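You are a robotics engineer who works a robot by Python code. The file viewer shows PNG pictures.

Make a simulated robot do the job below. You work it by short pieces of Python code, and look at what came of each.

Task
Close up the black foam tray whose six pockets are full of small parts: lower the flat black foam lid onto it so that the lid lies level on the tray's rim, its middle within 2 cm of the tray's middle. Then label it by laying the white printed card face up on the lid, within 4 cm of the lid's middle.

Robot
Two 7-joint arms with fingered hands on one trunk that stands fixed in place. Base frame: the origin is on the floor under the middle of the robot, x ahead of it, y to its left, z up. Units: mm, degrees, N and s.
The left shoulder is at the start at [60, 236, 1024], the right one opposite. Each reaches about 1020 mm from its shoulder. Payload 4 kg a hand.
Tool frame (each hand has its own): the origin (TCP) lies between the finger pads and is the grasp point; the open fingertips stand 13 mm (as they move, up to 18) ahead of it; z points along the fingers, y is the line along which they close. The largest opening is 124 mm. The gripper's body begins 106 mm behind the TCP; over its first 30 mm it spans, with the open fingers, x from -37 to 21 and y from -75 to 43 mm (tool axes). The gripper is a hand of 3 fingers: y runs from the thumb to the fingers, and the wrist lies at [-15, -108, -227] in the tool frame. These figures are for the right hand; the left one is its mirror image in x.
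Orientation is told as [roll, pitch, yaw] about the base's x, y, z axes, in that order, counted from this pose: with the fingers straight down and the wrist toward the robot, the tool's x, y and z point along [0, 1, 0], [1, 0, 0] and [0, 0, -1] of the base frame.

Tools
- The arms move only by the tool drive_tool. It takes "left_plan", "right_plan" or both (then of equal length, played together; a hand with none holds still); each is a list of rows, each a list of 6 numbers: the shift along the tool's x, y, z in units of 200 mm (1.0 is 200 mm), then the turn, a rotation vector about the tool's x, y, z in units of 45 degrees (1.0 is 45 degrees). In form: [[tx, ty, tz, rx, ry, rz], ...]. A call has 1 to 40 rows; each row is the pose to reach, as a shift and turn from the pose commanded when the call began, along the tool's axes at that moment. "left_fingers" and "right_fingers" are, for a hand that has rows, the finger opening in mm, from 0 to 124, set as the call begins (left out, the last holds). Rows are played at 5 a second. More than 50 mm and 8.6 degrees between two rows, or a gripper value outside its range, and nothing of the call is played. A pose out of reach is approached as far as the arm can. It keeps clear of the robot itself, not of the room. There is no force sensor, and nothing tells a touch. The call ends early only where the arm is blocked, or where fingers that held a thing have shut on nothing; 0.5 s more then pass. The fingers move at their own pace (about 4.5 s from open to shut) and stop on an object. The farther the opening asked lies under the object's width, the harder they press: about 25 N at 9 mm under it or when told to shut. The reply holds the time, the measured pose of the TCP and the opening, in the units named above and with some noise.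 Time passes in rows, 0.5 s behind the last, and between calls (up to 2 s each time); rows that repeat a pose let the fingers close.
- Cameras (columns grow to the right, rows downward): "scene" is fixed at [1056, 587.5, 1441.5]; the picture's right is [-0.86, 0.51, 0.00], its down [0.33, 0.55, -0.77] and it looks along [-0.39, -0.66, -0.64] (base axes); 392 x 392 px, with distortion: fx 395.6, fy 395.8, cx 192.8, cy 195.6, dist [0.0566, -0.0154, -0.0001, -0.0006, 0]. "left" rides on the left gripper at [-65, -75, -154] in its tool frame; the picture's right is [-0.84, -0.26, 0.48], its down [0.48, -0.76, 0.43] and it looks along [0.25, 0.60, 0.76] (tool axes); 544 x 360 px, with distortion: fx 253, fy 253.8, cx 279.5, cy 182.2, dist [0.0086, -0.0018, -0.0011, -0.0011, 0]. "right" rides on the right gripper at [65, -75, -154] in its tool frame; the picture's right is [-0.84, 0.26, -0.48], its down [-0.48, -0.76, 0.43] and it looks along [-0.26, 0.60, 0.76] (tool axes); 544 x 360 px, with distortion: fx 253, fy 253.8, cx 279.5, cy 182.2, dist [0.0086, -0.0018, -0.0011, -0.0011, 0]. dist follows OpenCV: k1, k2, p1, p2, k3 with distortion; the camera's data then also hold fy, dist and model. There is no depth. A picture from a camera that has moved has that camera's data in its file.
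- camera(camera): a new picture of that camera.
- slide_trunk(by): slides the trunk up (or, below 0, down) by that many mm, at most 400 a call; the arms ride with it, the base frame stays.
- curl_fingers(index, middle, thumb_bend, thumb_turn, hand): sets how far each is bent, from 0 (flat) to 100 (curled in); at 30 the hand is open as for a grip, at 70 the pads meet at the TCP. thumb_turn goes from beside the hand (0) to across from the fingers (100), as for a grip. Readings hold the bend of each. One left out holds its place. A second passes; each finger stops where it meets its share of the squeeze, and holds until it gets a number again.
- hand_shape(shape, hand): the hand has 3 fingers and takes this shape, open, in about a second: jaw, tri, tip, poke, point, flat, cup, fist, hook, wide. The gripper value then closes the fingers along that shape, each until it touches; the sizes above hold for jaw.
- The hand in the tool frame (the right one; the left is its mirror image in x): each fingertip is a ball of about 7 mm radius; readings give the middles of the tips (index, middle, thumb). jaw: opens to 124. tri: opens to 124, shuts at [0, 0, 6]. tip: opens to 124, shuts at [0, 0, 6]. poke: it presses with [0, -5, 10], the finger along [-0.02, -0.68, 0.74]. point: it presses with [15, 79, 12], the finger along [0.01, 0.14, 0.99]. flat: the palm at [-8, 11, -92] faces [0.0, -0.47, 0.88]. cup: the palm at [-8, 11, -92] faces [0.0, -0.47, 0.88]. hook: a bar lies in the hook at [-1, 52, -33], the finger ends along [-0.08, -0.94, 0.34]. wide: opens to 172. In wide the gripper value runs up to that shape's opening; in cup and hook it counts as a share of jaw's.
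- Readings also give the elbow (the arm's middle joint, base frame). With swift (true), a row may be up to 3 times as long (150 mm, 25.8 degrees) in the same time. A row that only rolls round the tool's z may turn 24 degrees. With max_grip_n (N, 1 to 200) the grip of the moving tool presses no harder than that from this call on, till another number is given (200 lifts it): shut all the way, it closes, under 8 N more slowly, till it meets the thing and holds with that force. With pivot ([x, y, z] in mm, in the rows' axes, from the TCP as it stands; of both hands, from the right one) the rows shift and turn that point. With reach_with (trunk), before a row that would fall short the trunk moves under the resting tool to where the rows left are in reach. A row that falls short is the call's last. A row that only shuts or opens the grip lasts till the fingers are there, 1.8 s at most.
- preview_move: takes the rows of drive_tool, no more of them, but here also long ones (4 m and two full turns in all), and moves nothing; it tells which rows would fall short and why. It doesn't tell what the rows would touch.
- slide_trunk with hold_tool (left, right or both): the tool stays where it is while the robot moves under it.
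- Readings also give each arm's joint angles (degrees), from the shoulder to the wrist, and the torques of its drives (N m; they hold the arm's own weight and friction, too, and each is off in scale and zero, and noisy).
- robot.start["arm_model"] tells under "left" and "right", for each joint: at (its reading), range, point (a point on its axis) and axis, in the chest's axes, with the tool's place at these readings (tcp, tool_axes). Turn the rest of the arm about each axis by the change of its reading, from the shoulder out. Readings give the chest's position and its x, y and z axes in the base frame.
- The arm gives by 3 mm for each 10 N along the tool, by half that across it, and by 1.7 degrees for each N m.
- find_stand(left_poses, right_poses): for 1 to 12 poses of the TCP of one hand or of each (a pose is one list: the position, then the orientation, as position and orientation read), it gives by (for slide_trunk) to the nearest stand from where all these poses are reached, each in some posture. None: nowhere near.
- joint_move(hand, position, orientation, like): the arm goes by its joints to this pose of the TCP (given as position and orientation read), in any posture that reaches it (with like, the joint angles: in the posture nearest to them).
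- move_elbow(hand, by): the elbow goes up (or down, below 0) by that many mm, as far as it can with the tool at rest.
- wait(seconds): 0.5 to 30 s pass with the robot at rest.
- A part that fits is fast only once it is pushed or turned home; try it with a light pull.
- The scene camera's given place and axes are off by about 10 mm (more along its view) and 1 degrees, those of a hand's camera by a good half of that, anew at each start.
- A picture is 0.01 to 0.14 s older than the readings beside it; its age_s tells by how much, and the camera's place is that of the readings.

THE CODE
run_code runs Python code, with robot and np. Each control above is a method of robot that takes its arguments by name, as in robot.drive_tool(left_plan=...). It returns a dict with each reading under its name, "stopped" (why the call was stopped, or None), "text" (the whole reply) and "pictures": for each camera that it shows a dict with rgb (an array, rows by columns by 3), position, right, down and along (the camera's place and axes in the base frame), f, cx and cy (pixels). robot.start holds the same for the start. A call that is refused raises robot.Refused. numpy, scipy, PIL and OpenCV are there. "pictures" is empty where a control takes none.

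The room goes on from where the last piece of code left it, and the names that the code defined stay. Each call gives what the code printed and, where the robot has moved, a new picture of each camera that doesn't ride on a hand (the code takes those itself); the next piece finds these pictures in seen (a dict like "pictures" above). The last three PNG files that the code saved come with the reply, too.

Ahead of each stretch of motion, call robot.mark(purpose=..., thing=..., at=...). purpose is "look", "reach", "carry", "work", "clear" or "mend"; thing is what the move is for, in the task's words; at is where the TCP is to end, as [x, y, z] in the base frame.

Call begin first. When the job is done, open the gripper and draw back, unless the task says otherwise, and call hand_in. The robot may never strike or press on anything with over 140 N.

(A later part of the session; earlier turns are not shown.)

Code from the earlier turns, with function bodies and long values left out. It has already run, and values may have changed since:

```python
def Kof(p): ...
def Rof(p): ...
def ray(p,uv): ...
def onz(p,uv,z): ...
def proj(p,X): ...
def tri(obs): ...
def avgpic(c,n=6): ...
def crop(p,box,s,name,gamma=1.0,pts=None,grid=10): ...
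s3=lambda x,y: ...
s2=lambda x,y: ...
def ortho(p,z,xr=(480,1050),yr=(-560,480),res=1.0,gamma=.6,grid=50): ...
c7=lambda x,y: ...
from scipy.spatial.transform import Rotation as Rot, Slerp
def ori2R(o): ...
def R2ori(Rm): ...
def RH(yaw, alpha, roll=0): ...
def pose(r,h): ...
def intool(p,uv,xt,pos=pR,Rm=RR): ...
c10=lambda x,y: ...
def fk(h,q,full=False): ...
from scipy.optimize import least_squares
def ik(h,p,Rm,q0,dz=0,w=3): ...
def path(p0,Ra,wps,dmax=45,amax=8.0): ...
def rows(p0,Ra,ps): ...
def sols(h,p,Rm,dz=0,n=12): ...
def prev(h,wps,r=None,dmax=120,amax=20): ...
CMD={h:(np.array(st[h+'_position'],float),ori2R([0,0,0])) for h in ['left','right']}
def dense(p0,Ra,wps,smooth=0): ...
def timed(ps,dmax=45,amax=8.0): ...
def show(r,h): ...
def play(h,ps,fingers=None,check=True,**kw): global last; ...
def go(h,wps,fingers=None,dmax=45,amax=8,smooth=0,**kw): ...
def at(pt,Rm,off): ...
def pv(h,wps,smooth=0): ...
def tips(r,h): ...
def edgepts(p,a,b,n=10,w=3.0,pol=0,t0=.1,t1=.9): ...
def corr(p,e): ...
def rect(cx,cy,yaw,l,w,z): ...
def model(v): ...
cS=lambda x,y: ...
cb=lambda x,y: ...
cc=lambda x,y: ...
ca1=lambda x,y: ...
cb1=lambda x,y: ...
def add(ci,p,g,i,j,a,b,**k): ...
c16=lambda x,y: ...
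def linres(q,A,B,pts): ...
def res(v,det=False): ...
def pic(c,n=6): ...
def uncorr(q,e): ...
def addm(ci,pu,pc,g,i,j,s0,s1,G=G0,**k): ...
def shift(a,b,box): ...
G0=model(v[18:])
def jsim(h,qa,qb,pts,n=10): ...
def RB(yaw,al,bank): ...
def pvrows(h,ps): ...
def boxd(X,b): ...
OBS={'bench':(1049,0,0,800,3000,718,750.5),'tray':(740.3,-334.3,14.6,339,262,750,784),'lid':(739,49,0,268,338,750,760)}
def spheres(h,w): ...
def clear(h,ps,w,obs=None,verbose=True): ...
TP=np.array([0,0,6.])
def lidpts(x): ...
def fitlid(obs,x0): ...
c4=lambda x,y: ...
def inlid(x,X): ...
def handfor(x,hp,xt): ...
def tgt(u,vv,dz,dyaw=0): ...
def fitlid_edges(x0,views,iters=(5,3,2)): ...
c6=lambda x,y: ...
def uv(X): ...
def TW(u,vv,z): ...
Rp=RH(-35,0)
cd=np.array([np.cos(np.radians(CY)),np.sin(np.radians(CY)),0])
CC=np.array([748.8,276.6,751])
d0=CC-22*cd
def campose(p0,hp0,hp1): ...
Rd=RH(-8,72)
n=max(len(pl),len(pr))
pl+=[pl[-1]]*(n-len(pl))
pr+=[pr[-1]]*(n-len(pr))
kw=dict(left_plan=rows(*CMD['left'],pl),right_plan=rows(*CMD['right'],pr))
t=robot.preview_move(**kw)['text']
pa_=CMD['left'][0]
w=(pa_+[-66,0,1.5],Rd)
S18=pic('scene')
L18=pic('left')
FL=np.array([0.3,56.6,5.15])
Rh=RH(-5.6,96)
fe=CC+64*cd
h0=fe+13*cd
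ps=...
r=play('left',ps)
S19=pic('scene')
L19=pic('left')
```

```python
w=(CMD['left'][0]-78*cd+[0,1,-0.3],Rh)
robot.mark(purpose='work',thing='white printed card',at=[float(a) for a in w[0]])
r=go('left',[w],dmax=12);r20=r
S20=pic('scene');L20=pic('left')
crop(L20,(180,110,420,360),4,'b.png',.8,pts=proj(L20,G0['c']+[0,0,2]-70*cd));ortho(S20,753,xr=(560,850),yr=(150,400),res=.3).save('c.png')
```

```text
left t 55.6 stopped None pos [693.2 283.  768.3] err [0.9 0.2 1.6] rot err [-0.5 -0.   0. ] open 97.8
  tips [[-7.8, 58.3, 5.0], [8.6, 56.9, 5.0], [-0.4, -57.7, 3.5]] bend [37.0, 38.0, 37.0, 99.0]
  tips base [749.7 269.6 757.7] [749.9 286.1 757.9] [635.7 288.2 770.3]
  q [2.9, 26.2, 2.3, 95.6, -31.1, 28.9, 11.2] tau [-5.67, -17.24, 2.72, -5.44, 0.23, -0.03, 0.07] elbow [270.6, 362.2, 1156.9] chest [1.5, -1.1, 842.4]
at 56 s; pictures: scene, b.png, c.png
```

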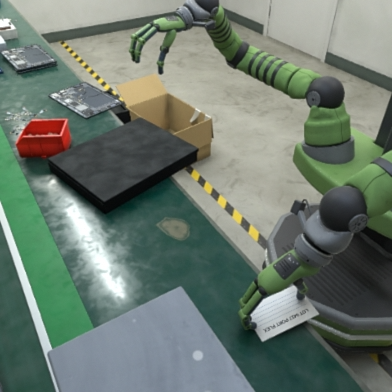

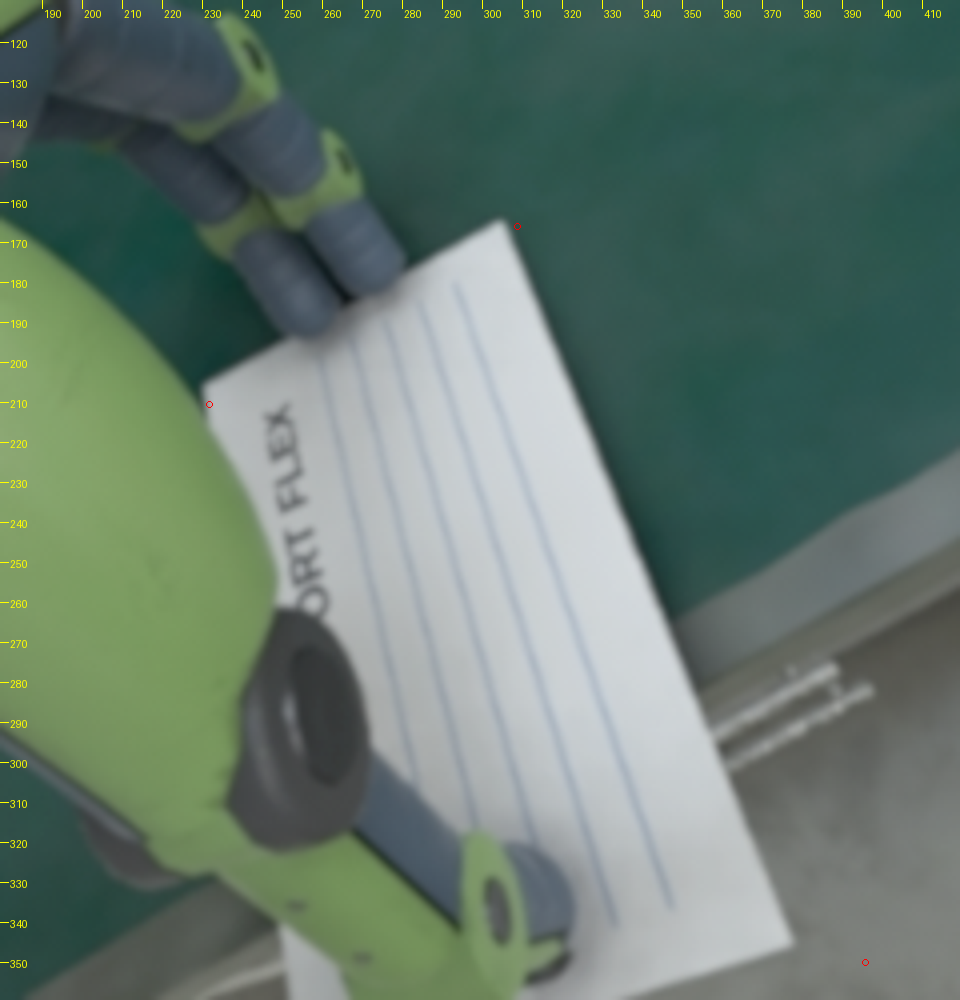

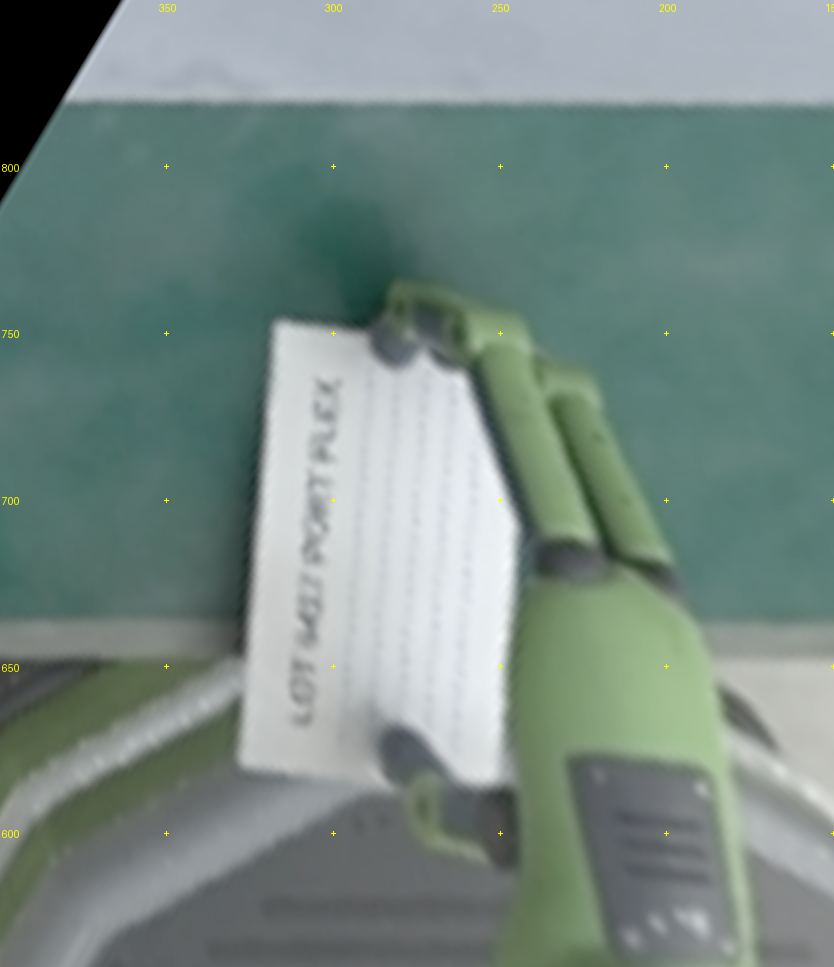

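```python
cL=lambda x,y:(180+x/4-.5,110+y/4-.5)
CARD=rect(0,0,0,127,76,0)
def cardpts(x): return CARD@Rot.from_euler('xyz',x[3:],degrees=True).as_matrix().T+x[:3]
def fitcard(obs,x0):
    f=lambda x:np.concatenate([proj(p,cardpts(x)[i])[0]-q for p,i,q in obs])
    s=least_squares(f,x0);print(s.x,s.fun);print(cardpts(s.x));return s.x
o2=lambda c,r_:proj(S20,[850-r_*.3,400-c*.3,753])[0]
xc=fitcard([(L20,0,cL(795,943)),(L20,3,cL(503,219)),(L20,2,cL(203,384)),(S20,1,o2(240,768)),(S20,2,o2(274,320))],np.array([680,285,753,0,0,-5.]))
crop(S20,(230,280,330,350),10,'c.png',.8)
Rc_=RH(0,-21);gc=at([631,290,752],Rc_,TP);prec=at([596,290,752],Rc_,TP)
place=[([628,285,860],Rc_),([700,-60,900],RH(-45,5)),([722,-296,880],RH(-68,15)),([722,-296,857],RH(-68,15)),([700,-250,825],RH(-68,27))]
for yw in[-30,-20,-10,0]:
    p2=timed(dense(*CMD['left'],[(CMD['left'][0]+[5,0,20],Rh),([620,288,815],RH(yw/2,60)),([585,290,775],RH(yw,20)),prec],8))
    print(yw,len(p2),pvrows('left',p2+path(*p2[-1],[gc]+place,60,12)))
OBS['card']=(xc[0],xc[1],xc[5],128,77,750,754)
clear('left',p2[2:8],80);clear('left',p2[8:],50)
```

```text
[684.9 286.  757.6   0.1   4.7  -7.1] [-0.2 -0.1 -0.3  0.3  0.3  0.1 -0.4  0.1 -0.  -1.1]
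[[617.4 256.1 762.7]
 [626.8 331.5 762.8]
 [752.4 315.9 752.5]
 [743.  240.5 752.4]]
-30 18 every row is in reach
-20 17 every row is in reach
-10 17 every row is in reach
0 17 left hand would fall short: row 10, 11 (row 10: joint 4 at its end (1 is at the shoulder); short by 11.0 mm and 8.0 degrees; another posture of the arm reaches the last p
{'wrist': (217, 'card', 0), 'flange': (166, 'card', 0), 'cam': (175, 'card', 0), 'palm': (130, 'card', 0), 'thMCP': (80, 'card', 0), 'thIP': (46, 'card', 0), 'th': (26, 'card', 0), 'ix': (43, 'card', 0), 'mi': (43, 'card', 0)}
{'wrist': (219, 'card', 6), 'flange': (163, 'card', 7), 'cam': (174, 'card', 7), 'palm': (118, 'card', 7), 'thMCP': (73, 'card', 7), 'thIP': (41, 'card', 7), 'th': (25, 'card', 6), 'ix': (38, 'card', 8), 'mi': (40, 'card', 7)}
at 56 s; pictures: scene, c.png
```

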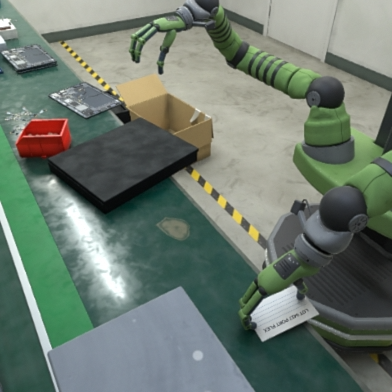

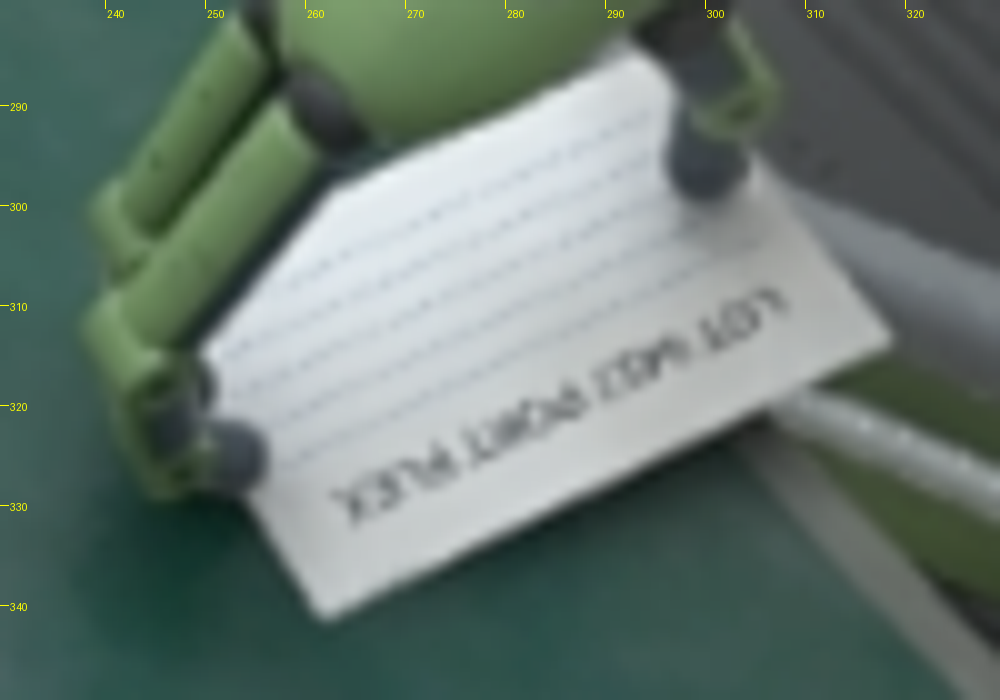

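```python
a0=(CMD['left'][0]-3.5*cd,Rh);a1=(CMD['left'][0]-7*cd,Rh);a2=(a1[0]+[0,0,4],Rh)
Rc_=RH(-3,-21);prec=at([590,296,751],Rc_,TP)
p2=[a0,a1,a2]+timed(dense(*a2,[(a2[0]+[0,0,20],Rh),([620,290,815],RH(-10,60)),([583,295,775],RH(-18,20)),prec],8))
print(pvrows('left',p2+path(*p2[-1],[gc]+place,80,15)))
robot.mark(purpose='reach',thing='white printed card',at=[624.,294.,750.])
r=play('left',p2,fingers=26);r21=r
S21=pic('scene');L21=pic('left')
crop(L21,(0,0,544,360),2,'b.png',.8,grid=50);ortho(S21,752.5,xr=(560,850),yr=(150,400),res=.3).save('c.png')
```

```text
every row is in reach
left t 60.9 stopped None pos [582.3 296.1 748.9] err [-2.1 -0.2  0.1] rot err [ 0.  -0.1 -0.3] open 25.8
  tips [[-7.9, 20.0, 5.0], [8.5, 20.6, 4.8], [-0.4, -21.0, 7.6]] bend [62.0, 62.0, 62.0, 100.0]
  tips base [579.4 288.4 769.4] [579.9 304.8 769.8] [596.9 294.8 732. ]
  q [55.6, 70.7, 30.0, 119.9, -84.1, -115.6, -49.5] tau [-6.19, -19.68, 6.61, 2.61, -0.18, -0.73, 0.18] elbow [295.5, 560.1, 830.0] chest [2.0, -0.1, 844.4]
at 61 s; pictures: scene, b.png, c.png
```

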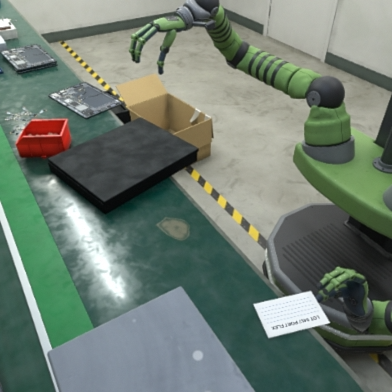

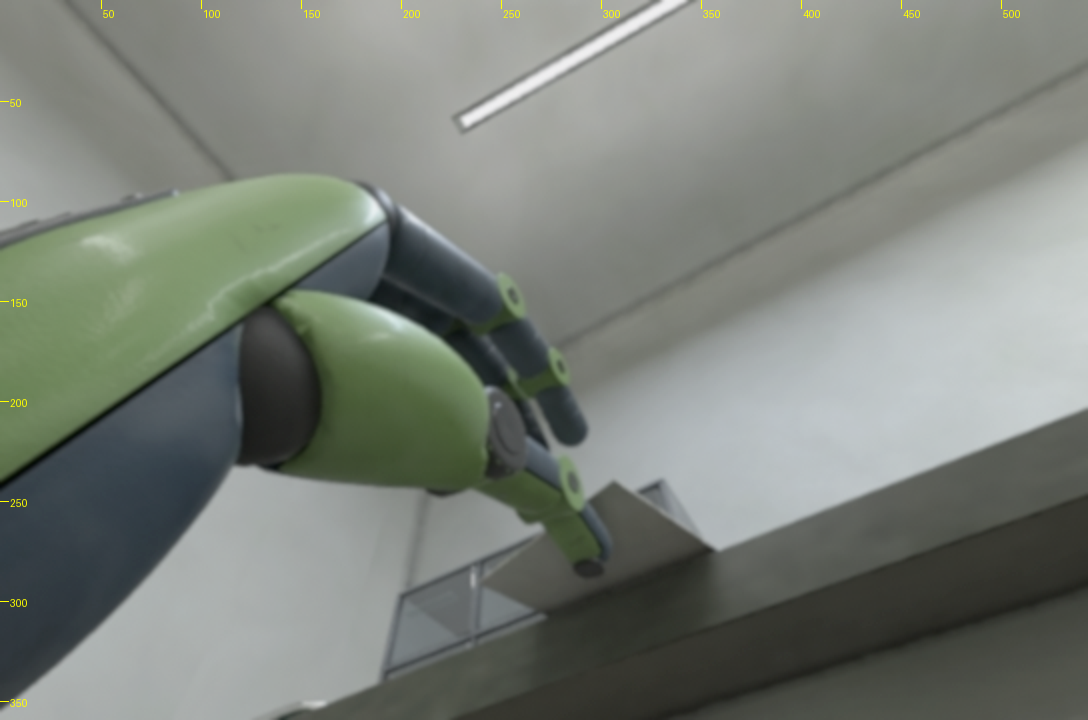

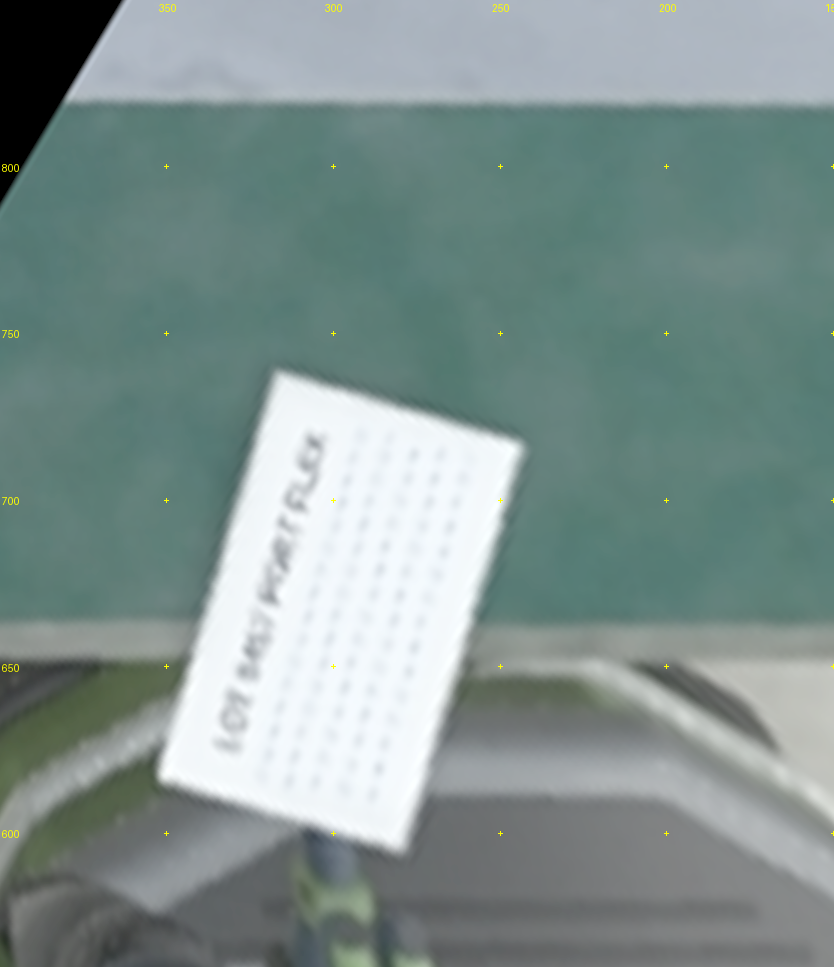

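```python
o3=lambda c,r_:proj(S21,[850-r_*.3,400-c*.3,752.5])[0]
xc=fitcard([(L21,0,s2(615,481)),(L21,1,s2(480,583)),(S21,0,o3(406,856)),(S21,1,o3(158,777)),(S21,2,o3(275,369)),(S21,3,o3(527,443))],np.array([666,298,752,0,0,-16.]))
print(onz(L21,s2(615,481),751),onz(L21,s2(480,583),751),onz(L21,s2(720,551),750.5),onz(L21,s2(545,616),750.5))
cd=np.array([np.cos(np.radians(xc[5])),np.sin(np.radians(xc[5])),0])
gp=np.r_[xc[:2],751.6]-(63.5-14)*cd+[2,0,0]
Rc_=RH(-13,-20);gc=at(gp,Rc_,TP)
ps=timed(dense(*CMD['left'],[gc]),14,5);print(gp,pvrows('left',ps+path(*gc,place,80,15)))
robot.mark(purpose='reach',thing='white printed card',at=[float(a) for a in gc[0]])
r=play('left',ps);r22=r
S22=pic('scene');L22=pic('left')
crop(L22,(180,140,400,330),5,'b.png',.8,pts=proj(L22,tips(r,'left')));ortho(S22,752.5,xr=(560,850),yr=(150,400),res=.3).save('c.png')
print((tips(r,'left')-xc[:3])@Rot.from_euler('z',xc[5],degrees=True).as_matrix())
```

```text
[669.2 299.  756.   -1.2  -0.5 -15.9] [-0.1 -0.2 -0.2  0.1 -0.7  0.3 -0.2 -0.1 -0.1 -0.3  0.1  0.3]
[[597.7 279.8 756.3]
 [618.5 352.9 754.7]
 [740.6 318.2 755.7]
 [719.8 245.1 757.3]]
[592.5 278.  751. ] [614.  349.3 751. ] [650.6 260.3 750.5] [649.  339.8 750.5]
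[623.5 312.5 751.6] every row is in reach
left t 62.4 stopped None pos [617.2 315.1 750. ] err [-0.9  1.3  0.5] rot err [ 0.2  0.  -0.2] open 25.8
  tips [[-7.9, 20.0, 5.0], [8.5, 20.6, 4.8], [-0.4, -21.0, 7.6]] bend [62.0, 62.0, 62.0, 100.0]
  tips base [613.4 307.9 770.5] [616.7 324.  771. ] [631.  311.4 732.8]
  q [62.3, 71.8, 37.5, 113.0, -87.2, -102.9, -32.7] tau [-5.31, -19.23, 8.02, 1.6, -0.24, -0.76, 0.15] elbow [261.6, 578.2, 819.7] chest [2.0, 0.0, 844.4]
[[-56.1  -6.6  14.5]
 [-57.3   9.7  15. ]
 [-40.1   1.5 -23.2]]
at 62 s; pictures: scene, b.png, c.png
```

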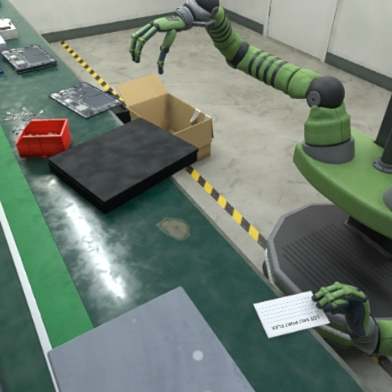

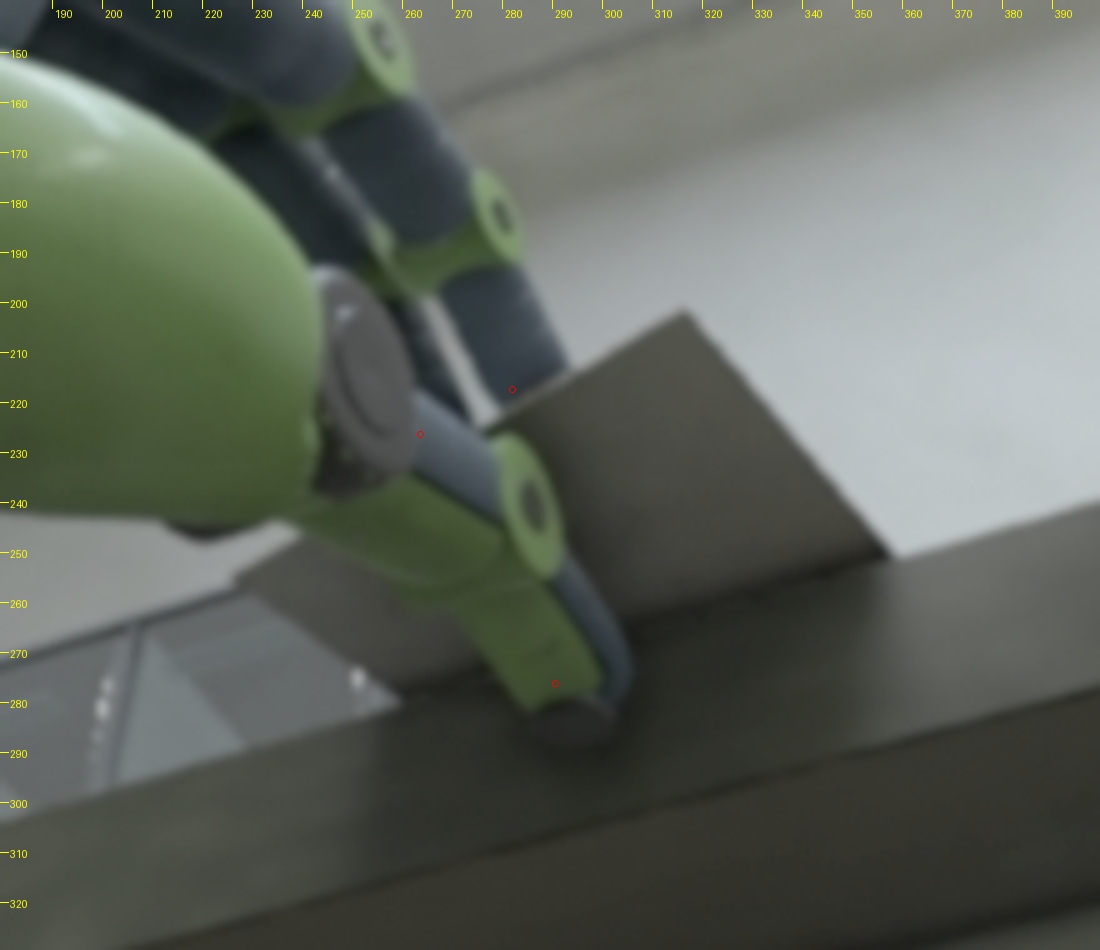

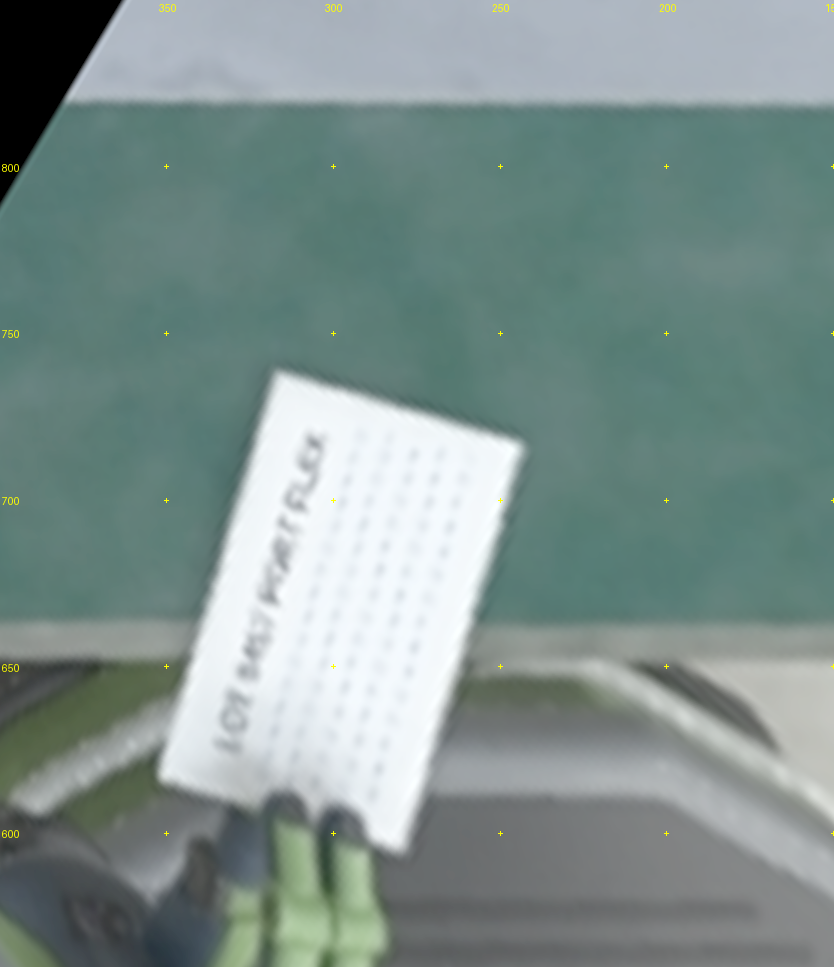

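```python
w=(CMD['left'][0]-3*cd,Rc_)
r=play('left',[w]*7,fingers=0,max_grip_n=12);r23=r
S23=pic('scene');L23=pic('left')
crop(L23,(180,140,400,330),5,'b.png',.8,pts=proj(L23,tips(r,'left')));ortho(S23,752.5,xr=(560,850),yr=(150,400),res=.3).save('c.png')
```

```text
left t 64.0 stopped None pos [615.4 313.5 750.5] err [ 0.2 -1.1  1. ] rot err [ 0.2  0.  -0.2] open 2.2
  tips [[-7.9, 5.6, 3.0], [8.7, 8.1, 4.3], [0.0, -5.8, 7.0]] bend [70.0, 70.0, 71.0, 100.0]
  tips base [614.5 305.6 756.8] [618.6 321.7 759.5] [623.7 311.6 747.4]
  q [63.8, 72.8, 39.0, 113.3, -88.4, -101.4, -33.0] tau [-5.65, -19.59, 8.07, 2.07, -0.12, -0.83, 0.09] elbow [255.8, 581.5, 809.7] chest [2.0, 0.0, 844.2]
at 64 s; pictures: scene, b.png, c.png
```

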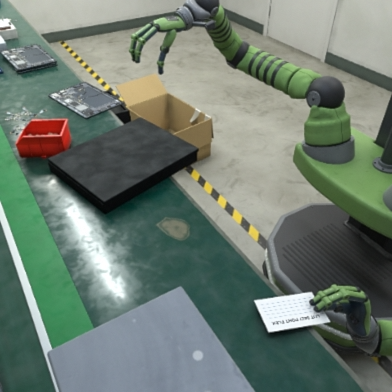

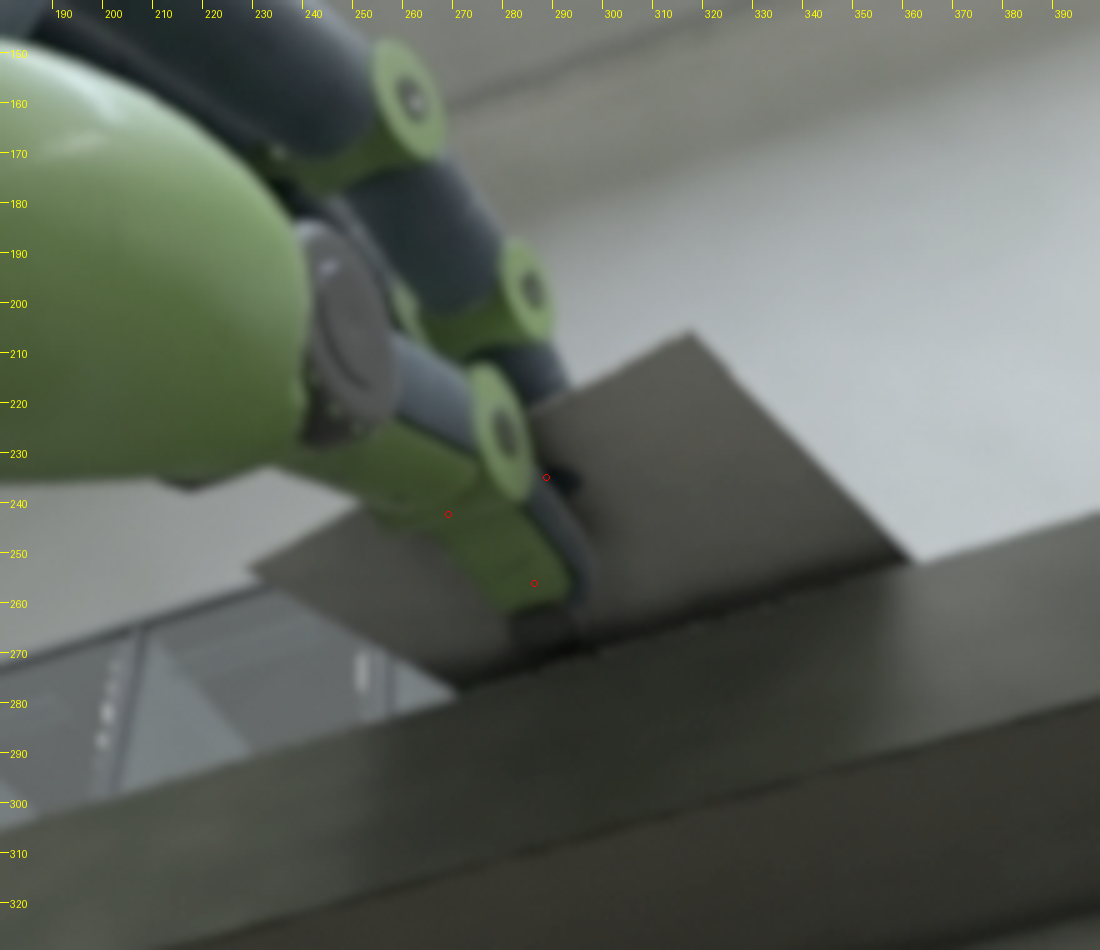

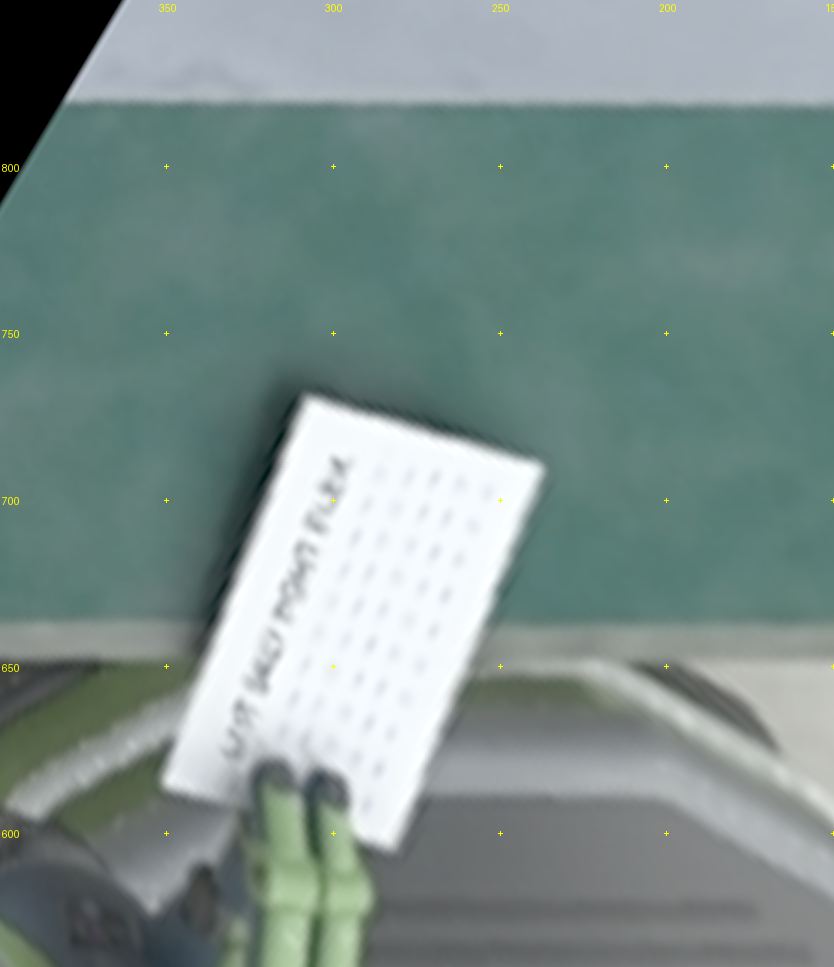

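```python
o4=lambda c,r_:proj(S23,[850-r_*.3,400-c*.3,752.5])[0];c5=lambda x,y:(180+x/5-.5,140+y/5-.5)
xc=fitcard([(L23,0,c5(691,328)),(L23,1,c5(246,568)),(S23,0,o4(395,854)),(S23,1,o4(162,786)),(S23,2,o4(305,393)),(S23,3,o4(546,464))],xc)
print(inlid(xc,tips(r23,'left')))
hp=pose(r23,'left');LC=np.array([737.6,-334.8,793.5])
def ctgt(psi,sig,dz,fw=3):
    d=np.array([np.cos(np.radians(psi)),np.sin(np.radians(psi)),0]);far=LC+(63.5+fw)*d+[0,0,1+dz]
    return np.r_[far-63.5*np.cos(np.radians(sig))*d+[0,0,63.5*np.sin(np.radians(sig))],0,sig,psi]
OB={k:OBS[k] for k in['bench','tray','lid']}
xin=xc.copy();xin[3]*=.3;xin[4]*=.5
wA=handfor(xin,hp,ctgt(-75,37,30));wB=handfor(xin,hp,ctgt(-75,37,0));print(wB[0],wB[1][:,2]*100)
ps=timed(dense(*CMD['left'],[(CMD['left'][0]+[2,0,45],RH(-14,-18)),([665,230,880],RH(-25,0)),([712,-130,905],RH(-60,14)),wA],12),42,7)
clear('left',ps,2,OB);clear('left',[wB],2,OB)
rel=(cardpts(xc)-hp[0])@hp[1];print([(round(float((rel@Rm.T+p)[:,0].mean())),round(float((rel@Rm.T+p)[:,2].min()))) for p,Rm in ps])
THL=np.array([-0.4,-21,7.6]);dP=np.array([np.cos(np.radians(-75)),np.sin(np.radians(-75)),0])
wC=at(LC-80*dP+[0,0,15],RH(-70,27),THL);clear('left',[wC],26,OB)
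print(len(ps),pvrows('left',ps+path(*wA,[wB,wC,(wC[0]+[-30,60,80],wC[1])])))
```

```text
[665.1 296.6 758.7   4.   -2.6 -17.9] [-0.4  0.2  0.4  0.4 -0.3 -0.8  0.2 -0.9  0.3 -0.3  0.5  0.5]
[[593.2 280.  753.1]
 [616.3 352.2 758.4]
 [737.  313.2 764.3]
 [713.9 241.  758.9]]
[[-50.9  -6.9   1. ]
 [-51.8   9.8   2.6]
 [-44.4   0.9  -9.3]]
[ 730.3 -305.2  858.8] [ 33.  -88.9 -31.7]
{'wrist': (52, 'bench', 16), 'flange': (75, 'lid', 18), 'cam': (66, 'lid', 18), 'palm': (86, 'lid', 18), 'thMCP': (56, 'bench', 1), 'thIP': (28, 'bench', 0), 'th': (19, 'bench', 0), 'ix': (36, 'bench', 0), 'mi': (33, 'bench', 0)}
{'wrist': (23, 'bench', 0), 'flange': (55, 'lid', 0), 'cam': (50, 'lid', 0), 'palm': (56, 'lid', 0), 'thMCP': (39, 'lid', 0), 'thIP': (38, 'lid', 0), 'th': (47, 'lid', 0), 'ix': (64, 'lid', 0), 'mi': (65, 'lid', 0)}
[(666, 772), (674, 805), (687, 822), (700, 837), (710, 848), (714, 849), (717, 849), (719, 848), (722, 848), (724, 848), (726, 848), (728, 849), (730, 849), (732, 847), (734, 842), (737, 837), (739, 831), (741, 826), (742, 824)]
{'wrist': (32, 'bench', 0), 'flange': (57, 'bench', 0), 'cam': (65, 'bench', 0), 'palm': (64, 'lid', 0), 'thMCP': (20, 'lid', 0), 'thIP': (7, 'lid', 0), 'th': (8, 'lid', 0), 'ix': (46, 'lid', 0), 'mi': (46, 'lid', 0)}
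19 every row is in reach
at 64 s; pictures: scene
```

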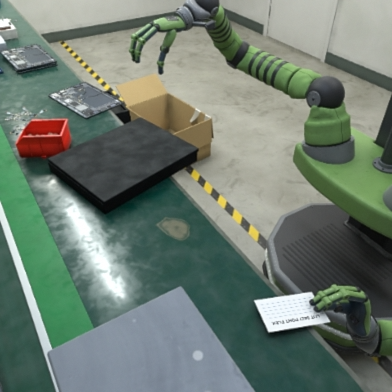

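```python
robot.mark(purpose='carry',thing='white printed card',at=[float(a) for a in wB[0]])
r=play('left',ps);r24=r
S24=pic('scene');L24=pic('left');R24=pic('right');xa=ctgt(-75,37,30)
crop(L24,(0,0,544,360),2,'a.png',.8,pts=proj(L24,cardpts(xa)),grid=50);crop(R24,(0,0,544,360),2,'b.png',.8,pts=proj(R24,cardpts(xa)),grid=50);crop(S24,(80,90,200,190),10,'c.png',.8,pts=proj(S24,cardpts(xa)))
```

```text
left t 68.4 stopped None pos [ 729.9 -305.1  889.8] err [-0.4  0.1  1. ] rot err [-0.1 -0.1 -0.1] open 2.4
  tips [[-7.9, 5.6, 3.0], [8.7, 8.1, 4.3], [-0.1, -7.4, 7.9]] bend [70.0, 69.0, 72.0, 100.0]
  tips base [ 723.9 -312.1  893.9] [ 740.1 -308.5  896.4] [ 731.8 -309.9  880.3]
  q [-1.0, 72.9, 46.8, 71.7, -84.3, -35.1, 16.0] tau [-9.96, -25.26, 9.35, -3.93, 0.38, -1.26, 0.14] elbow [445.7, 232.9, 939.0] chest [2.0, -2.3, 844.2]
at 68 s; pictures: scene, a.png, b.png, c.png
```

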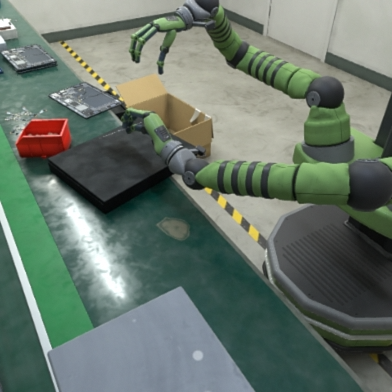

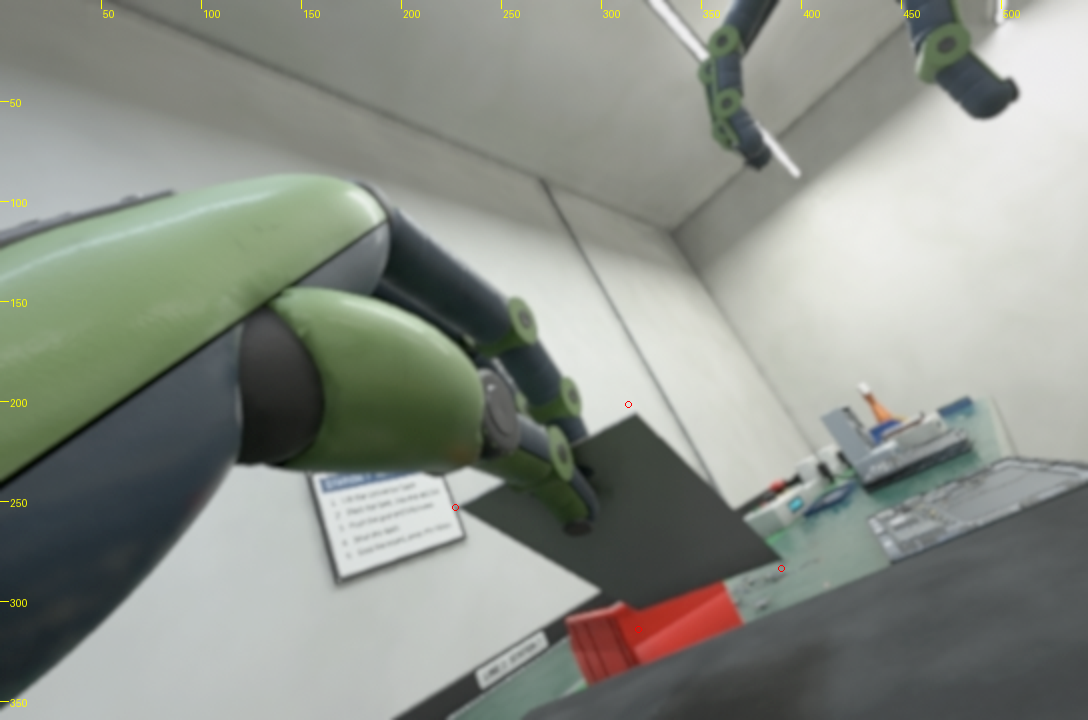

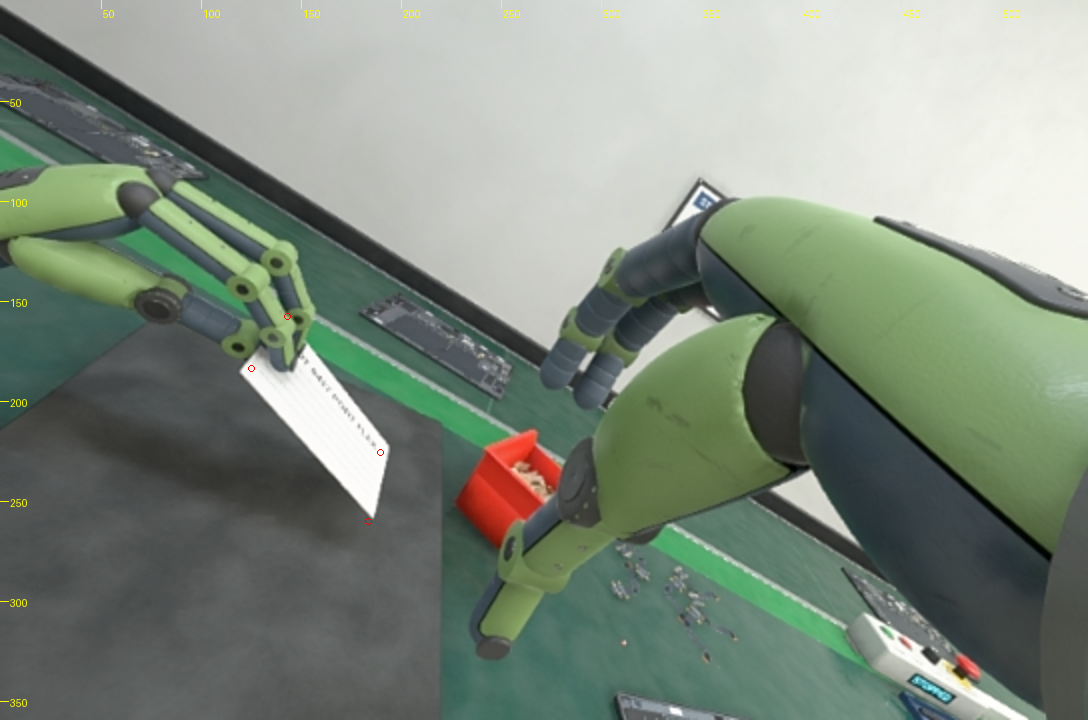

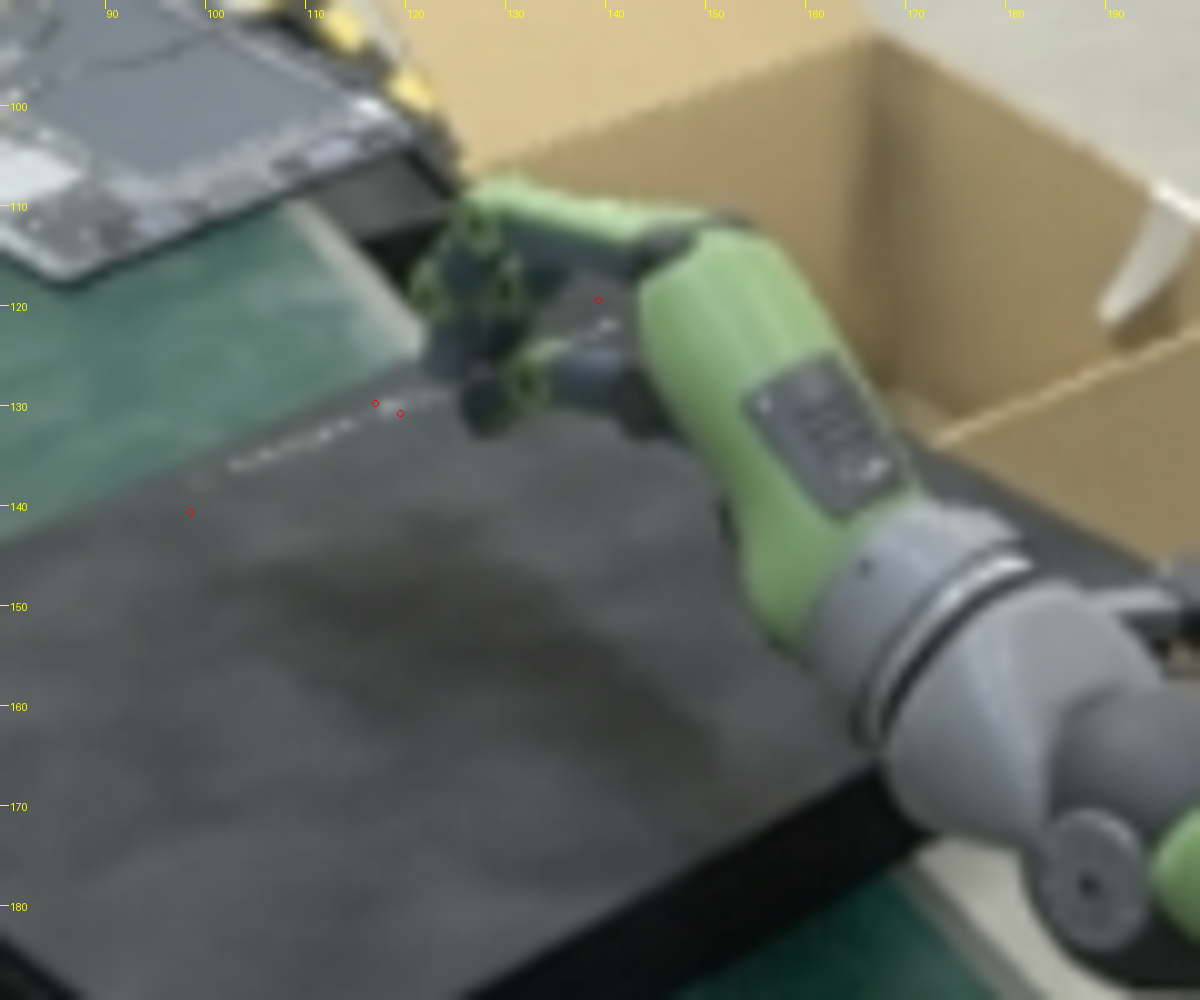

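```python
xc=fitcard([(L24,0,s2(637,412)),(L24,1,s2(458,508)),(L24,2,s2(637,611)),(L24,3,s2(784,560)),(R24,0,s2(238,371)),(R24,2,s2(390,447)),(R24,3,s2(374,519))],xa)
print(inlid(xc,tips(r24,'left')))
hp=pose(r24,'left');xin=xc.copy();xin[3]*=.6
wB=handfor(xin,hp,ctgt(-75.4,35,0.5,fw=2));print(wB[0],wB[1][:,2]*100)
cl_=clear('left',[wB],2,OB)
assert min(v_[0] for v_ in cl_.values())>12
r=go('left',[wB],dmax=14)
r=play('left',[CMD['left']],fingers=24);r25=r
S25=pic('scene');L25=pic('left');R25=pic('right')
crop(L25,(0,0,544,360),2,'a.png',.8,grid=50);crop(R25,(0,100,260,320),4,'b.png',.8,grid=50);crop(S25,(80,90,200,190),10,'c.png',.8)
```

```text
[ 739.8 -350.7  863.9    3.6   32.7  -74.9] [-0.2  0.4 -0.3 -0.5  0.1 -0.3 -1.2 -0.8  0.4  1.1 -0.9  1.  -0.9  0.8]
[[ 688.9 -307.8  896.2]
 [ 762.8 -290.5  900.2]
 [ 790.7 -393.6  831.5]
 [ 716.8 -411.   827.5]]
[[-51.1  -5.1   3.2]
 [-51.8  11.7   4.6]
 [-43.8   2.4  -8.8]]
[ 731.7 -303.1  859.1] [ 32.5 -87.6 -35.6]
{'wrist': (33, 'bench', 0), 'flange': (61, 'lid', 0), 'cam': (56, 'lid', 0), 'palm': (61, 'lid', 0), 'thMCP': (42, 'lid', 0), 'thIP': (39, 'lid', 0), 'th': (47, 'lid', 0), 'ix': (64, 'lid', 0), 'mi': (64, 'lid', 0)}
left t 69.7 stopped None pos [ 730.7 -303.2  859.1] err [-1.  -0.1 -0. ] rot err [ 0.1 -0.1  0.2] open 0.1
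  tips [[-7.9, 5.6, 3.0], [8.7, 8.1, 4.3], [0.2, -7.3, 6.4]] bend [70.0, 70.0, 70.0, 100.0]
  tips base [ 724.9 -310.4  863.2] [ 741.2 -306.7  865.2] [ 732.1 -306.3  850. ]
  q [-0.6, 73.8, 45.6, 72.4, -83.2, -34.1, 15.4] tau [-9.61, -25.61, 9.16, -3.23, 0.46, -1.16, 0.12] elbow [449.0, 236.3, 936.7] chest [2.0, -2.3, 844.2]
left t 71.3 stopped None pos [ 730.6 -304.4  860.1] err [-1.1 -1.3  1. ] rot err [ 0.1 -0.1  0.1] open 24.5
  tips [[-8.4, 19.2, 4.7], [9.5, 18.9, 5.3], [-0.2, -20.1, 8.1]] bend [62.0, 62.0, 62.0, 100.0]
  tips base [ 726.5 -317.9  876.3] [ 743.5 -312.1  875.9] [ 730.6 -304.8  838.4]
  q [-0.6, 73.7, 45.7, 72.6, -83.0, -34.1, 15.3] tau [-9.6, -25.2, 9.37, -3.43, 0.34, -1.39, 0.2] elbow [449.4, 232.8, 932.7] chest [2.0, -2.3, 844.2]
at 71 s; pictures: scene, a.png, b.png, c.png
```

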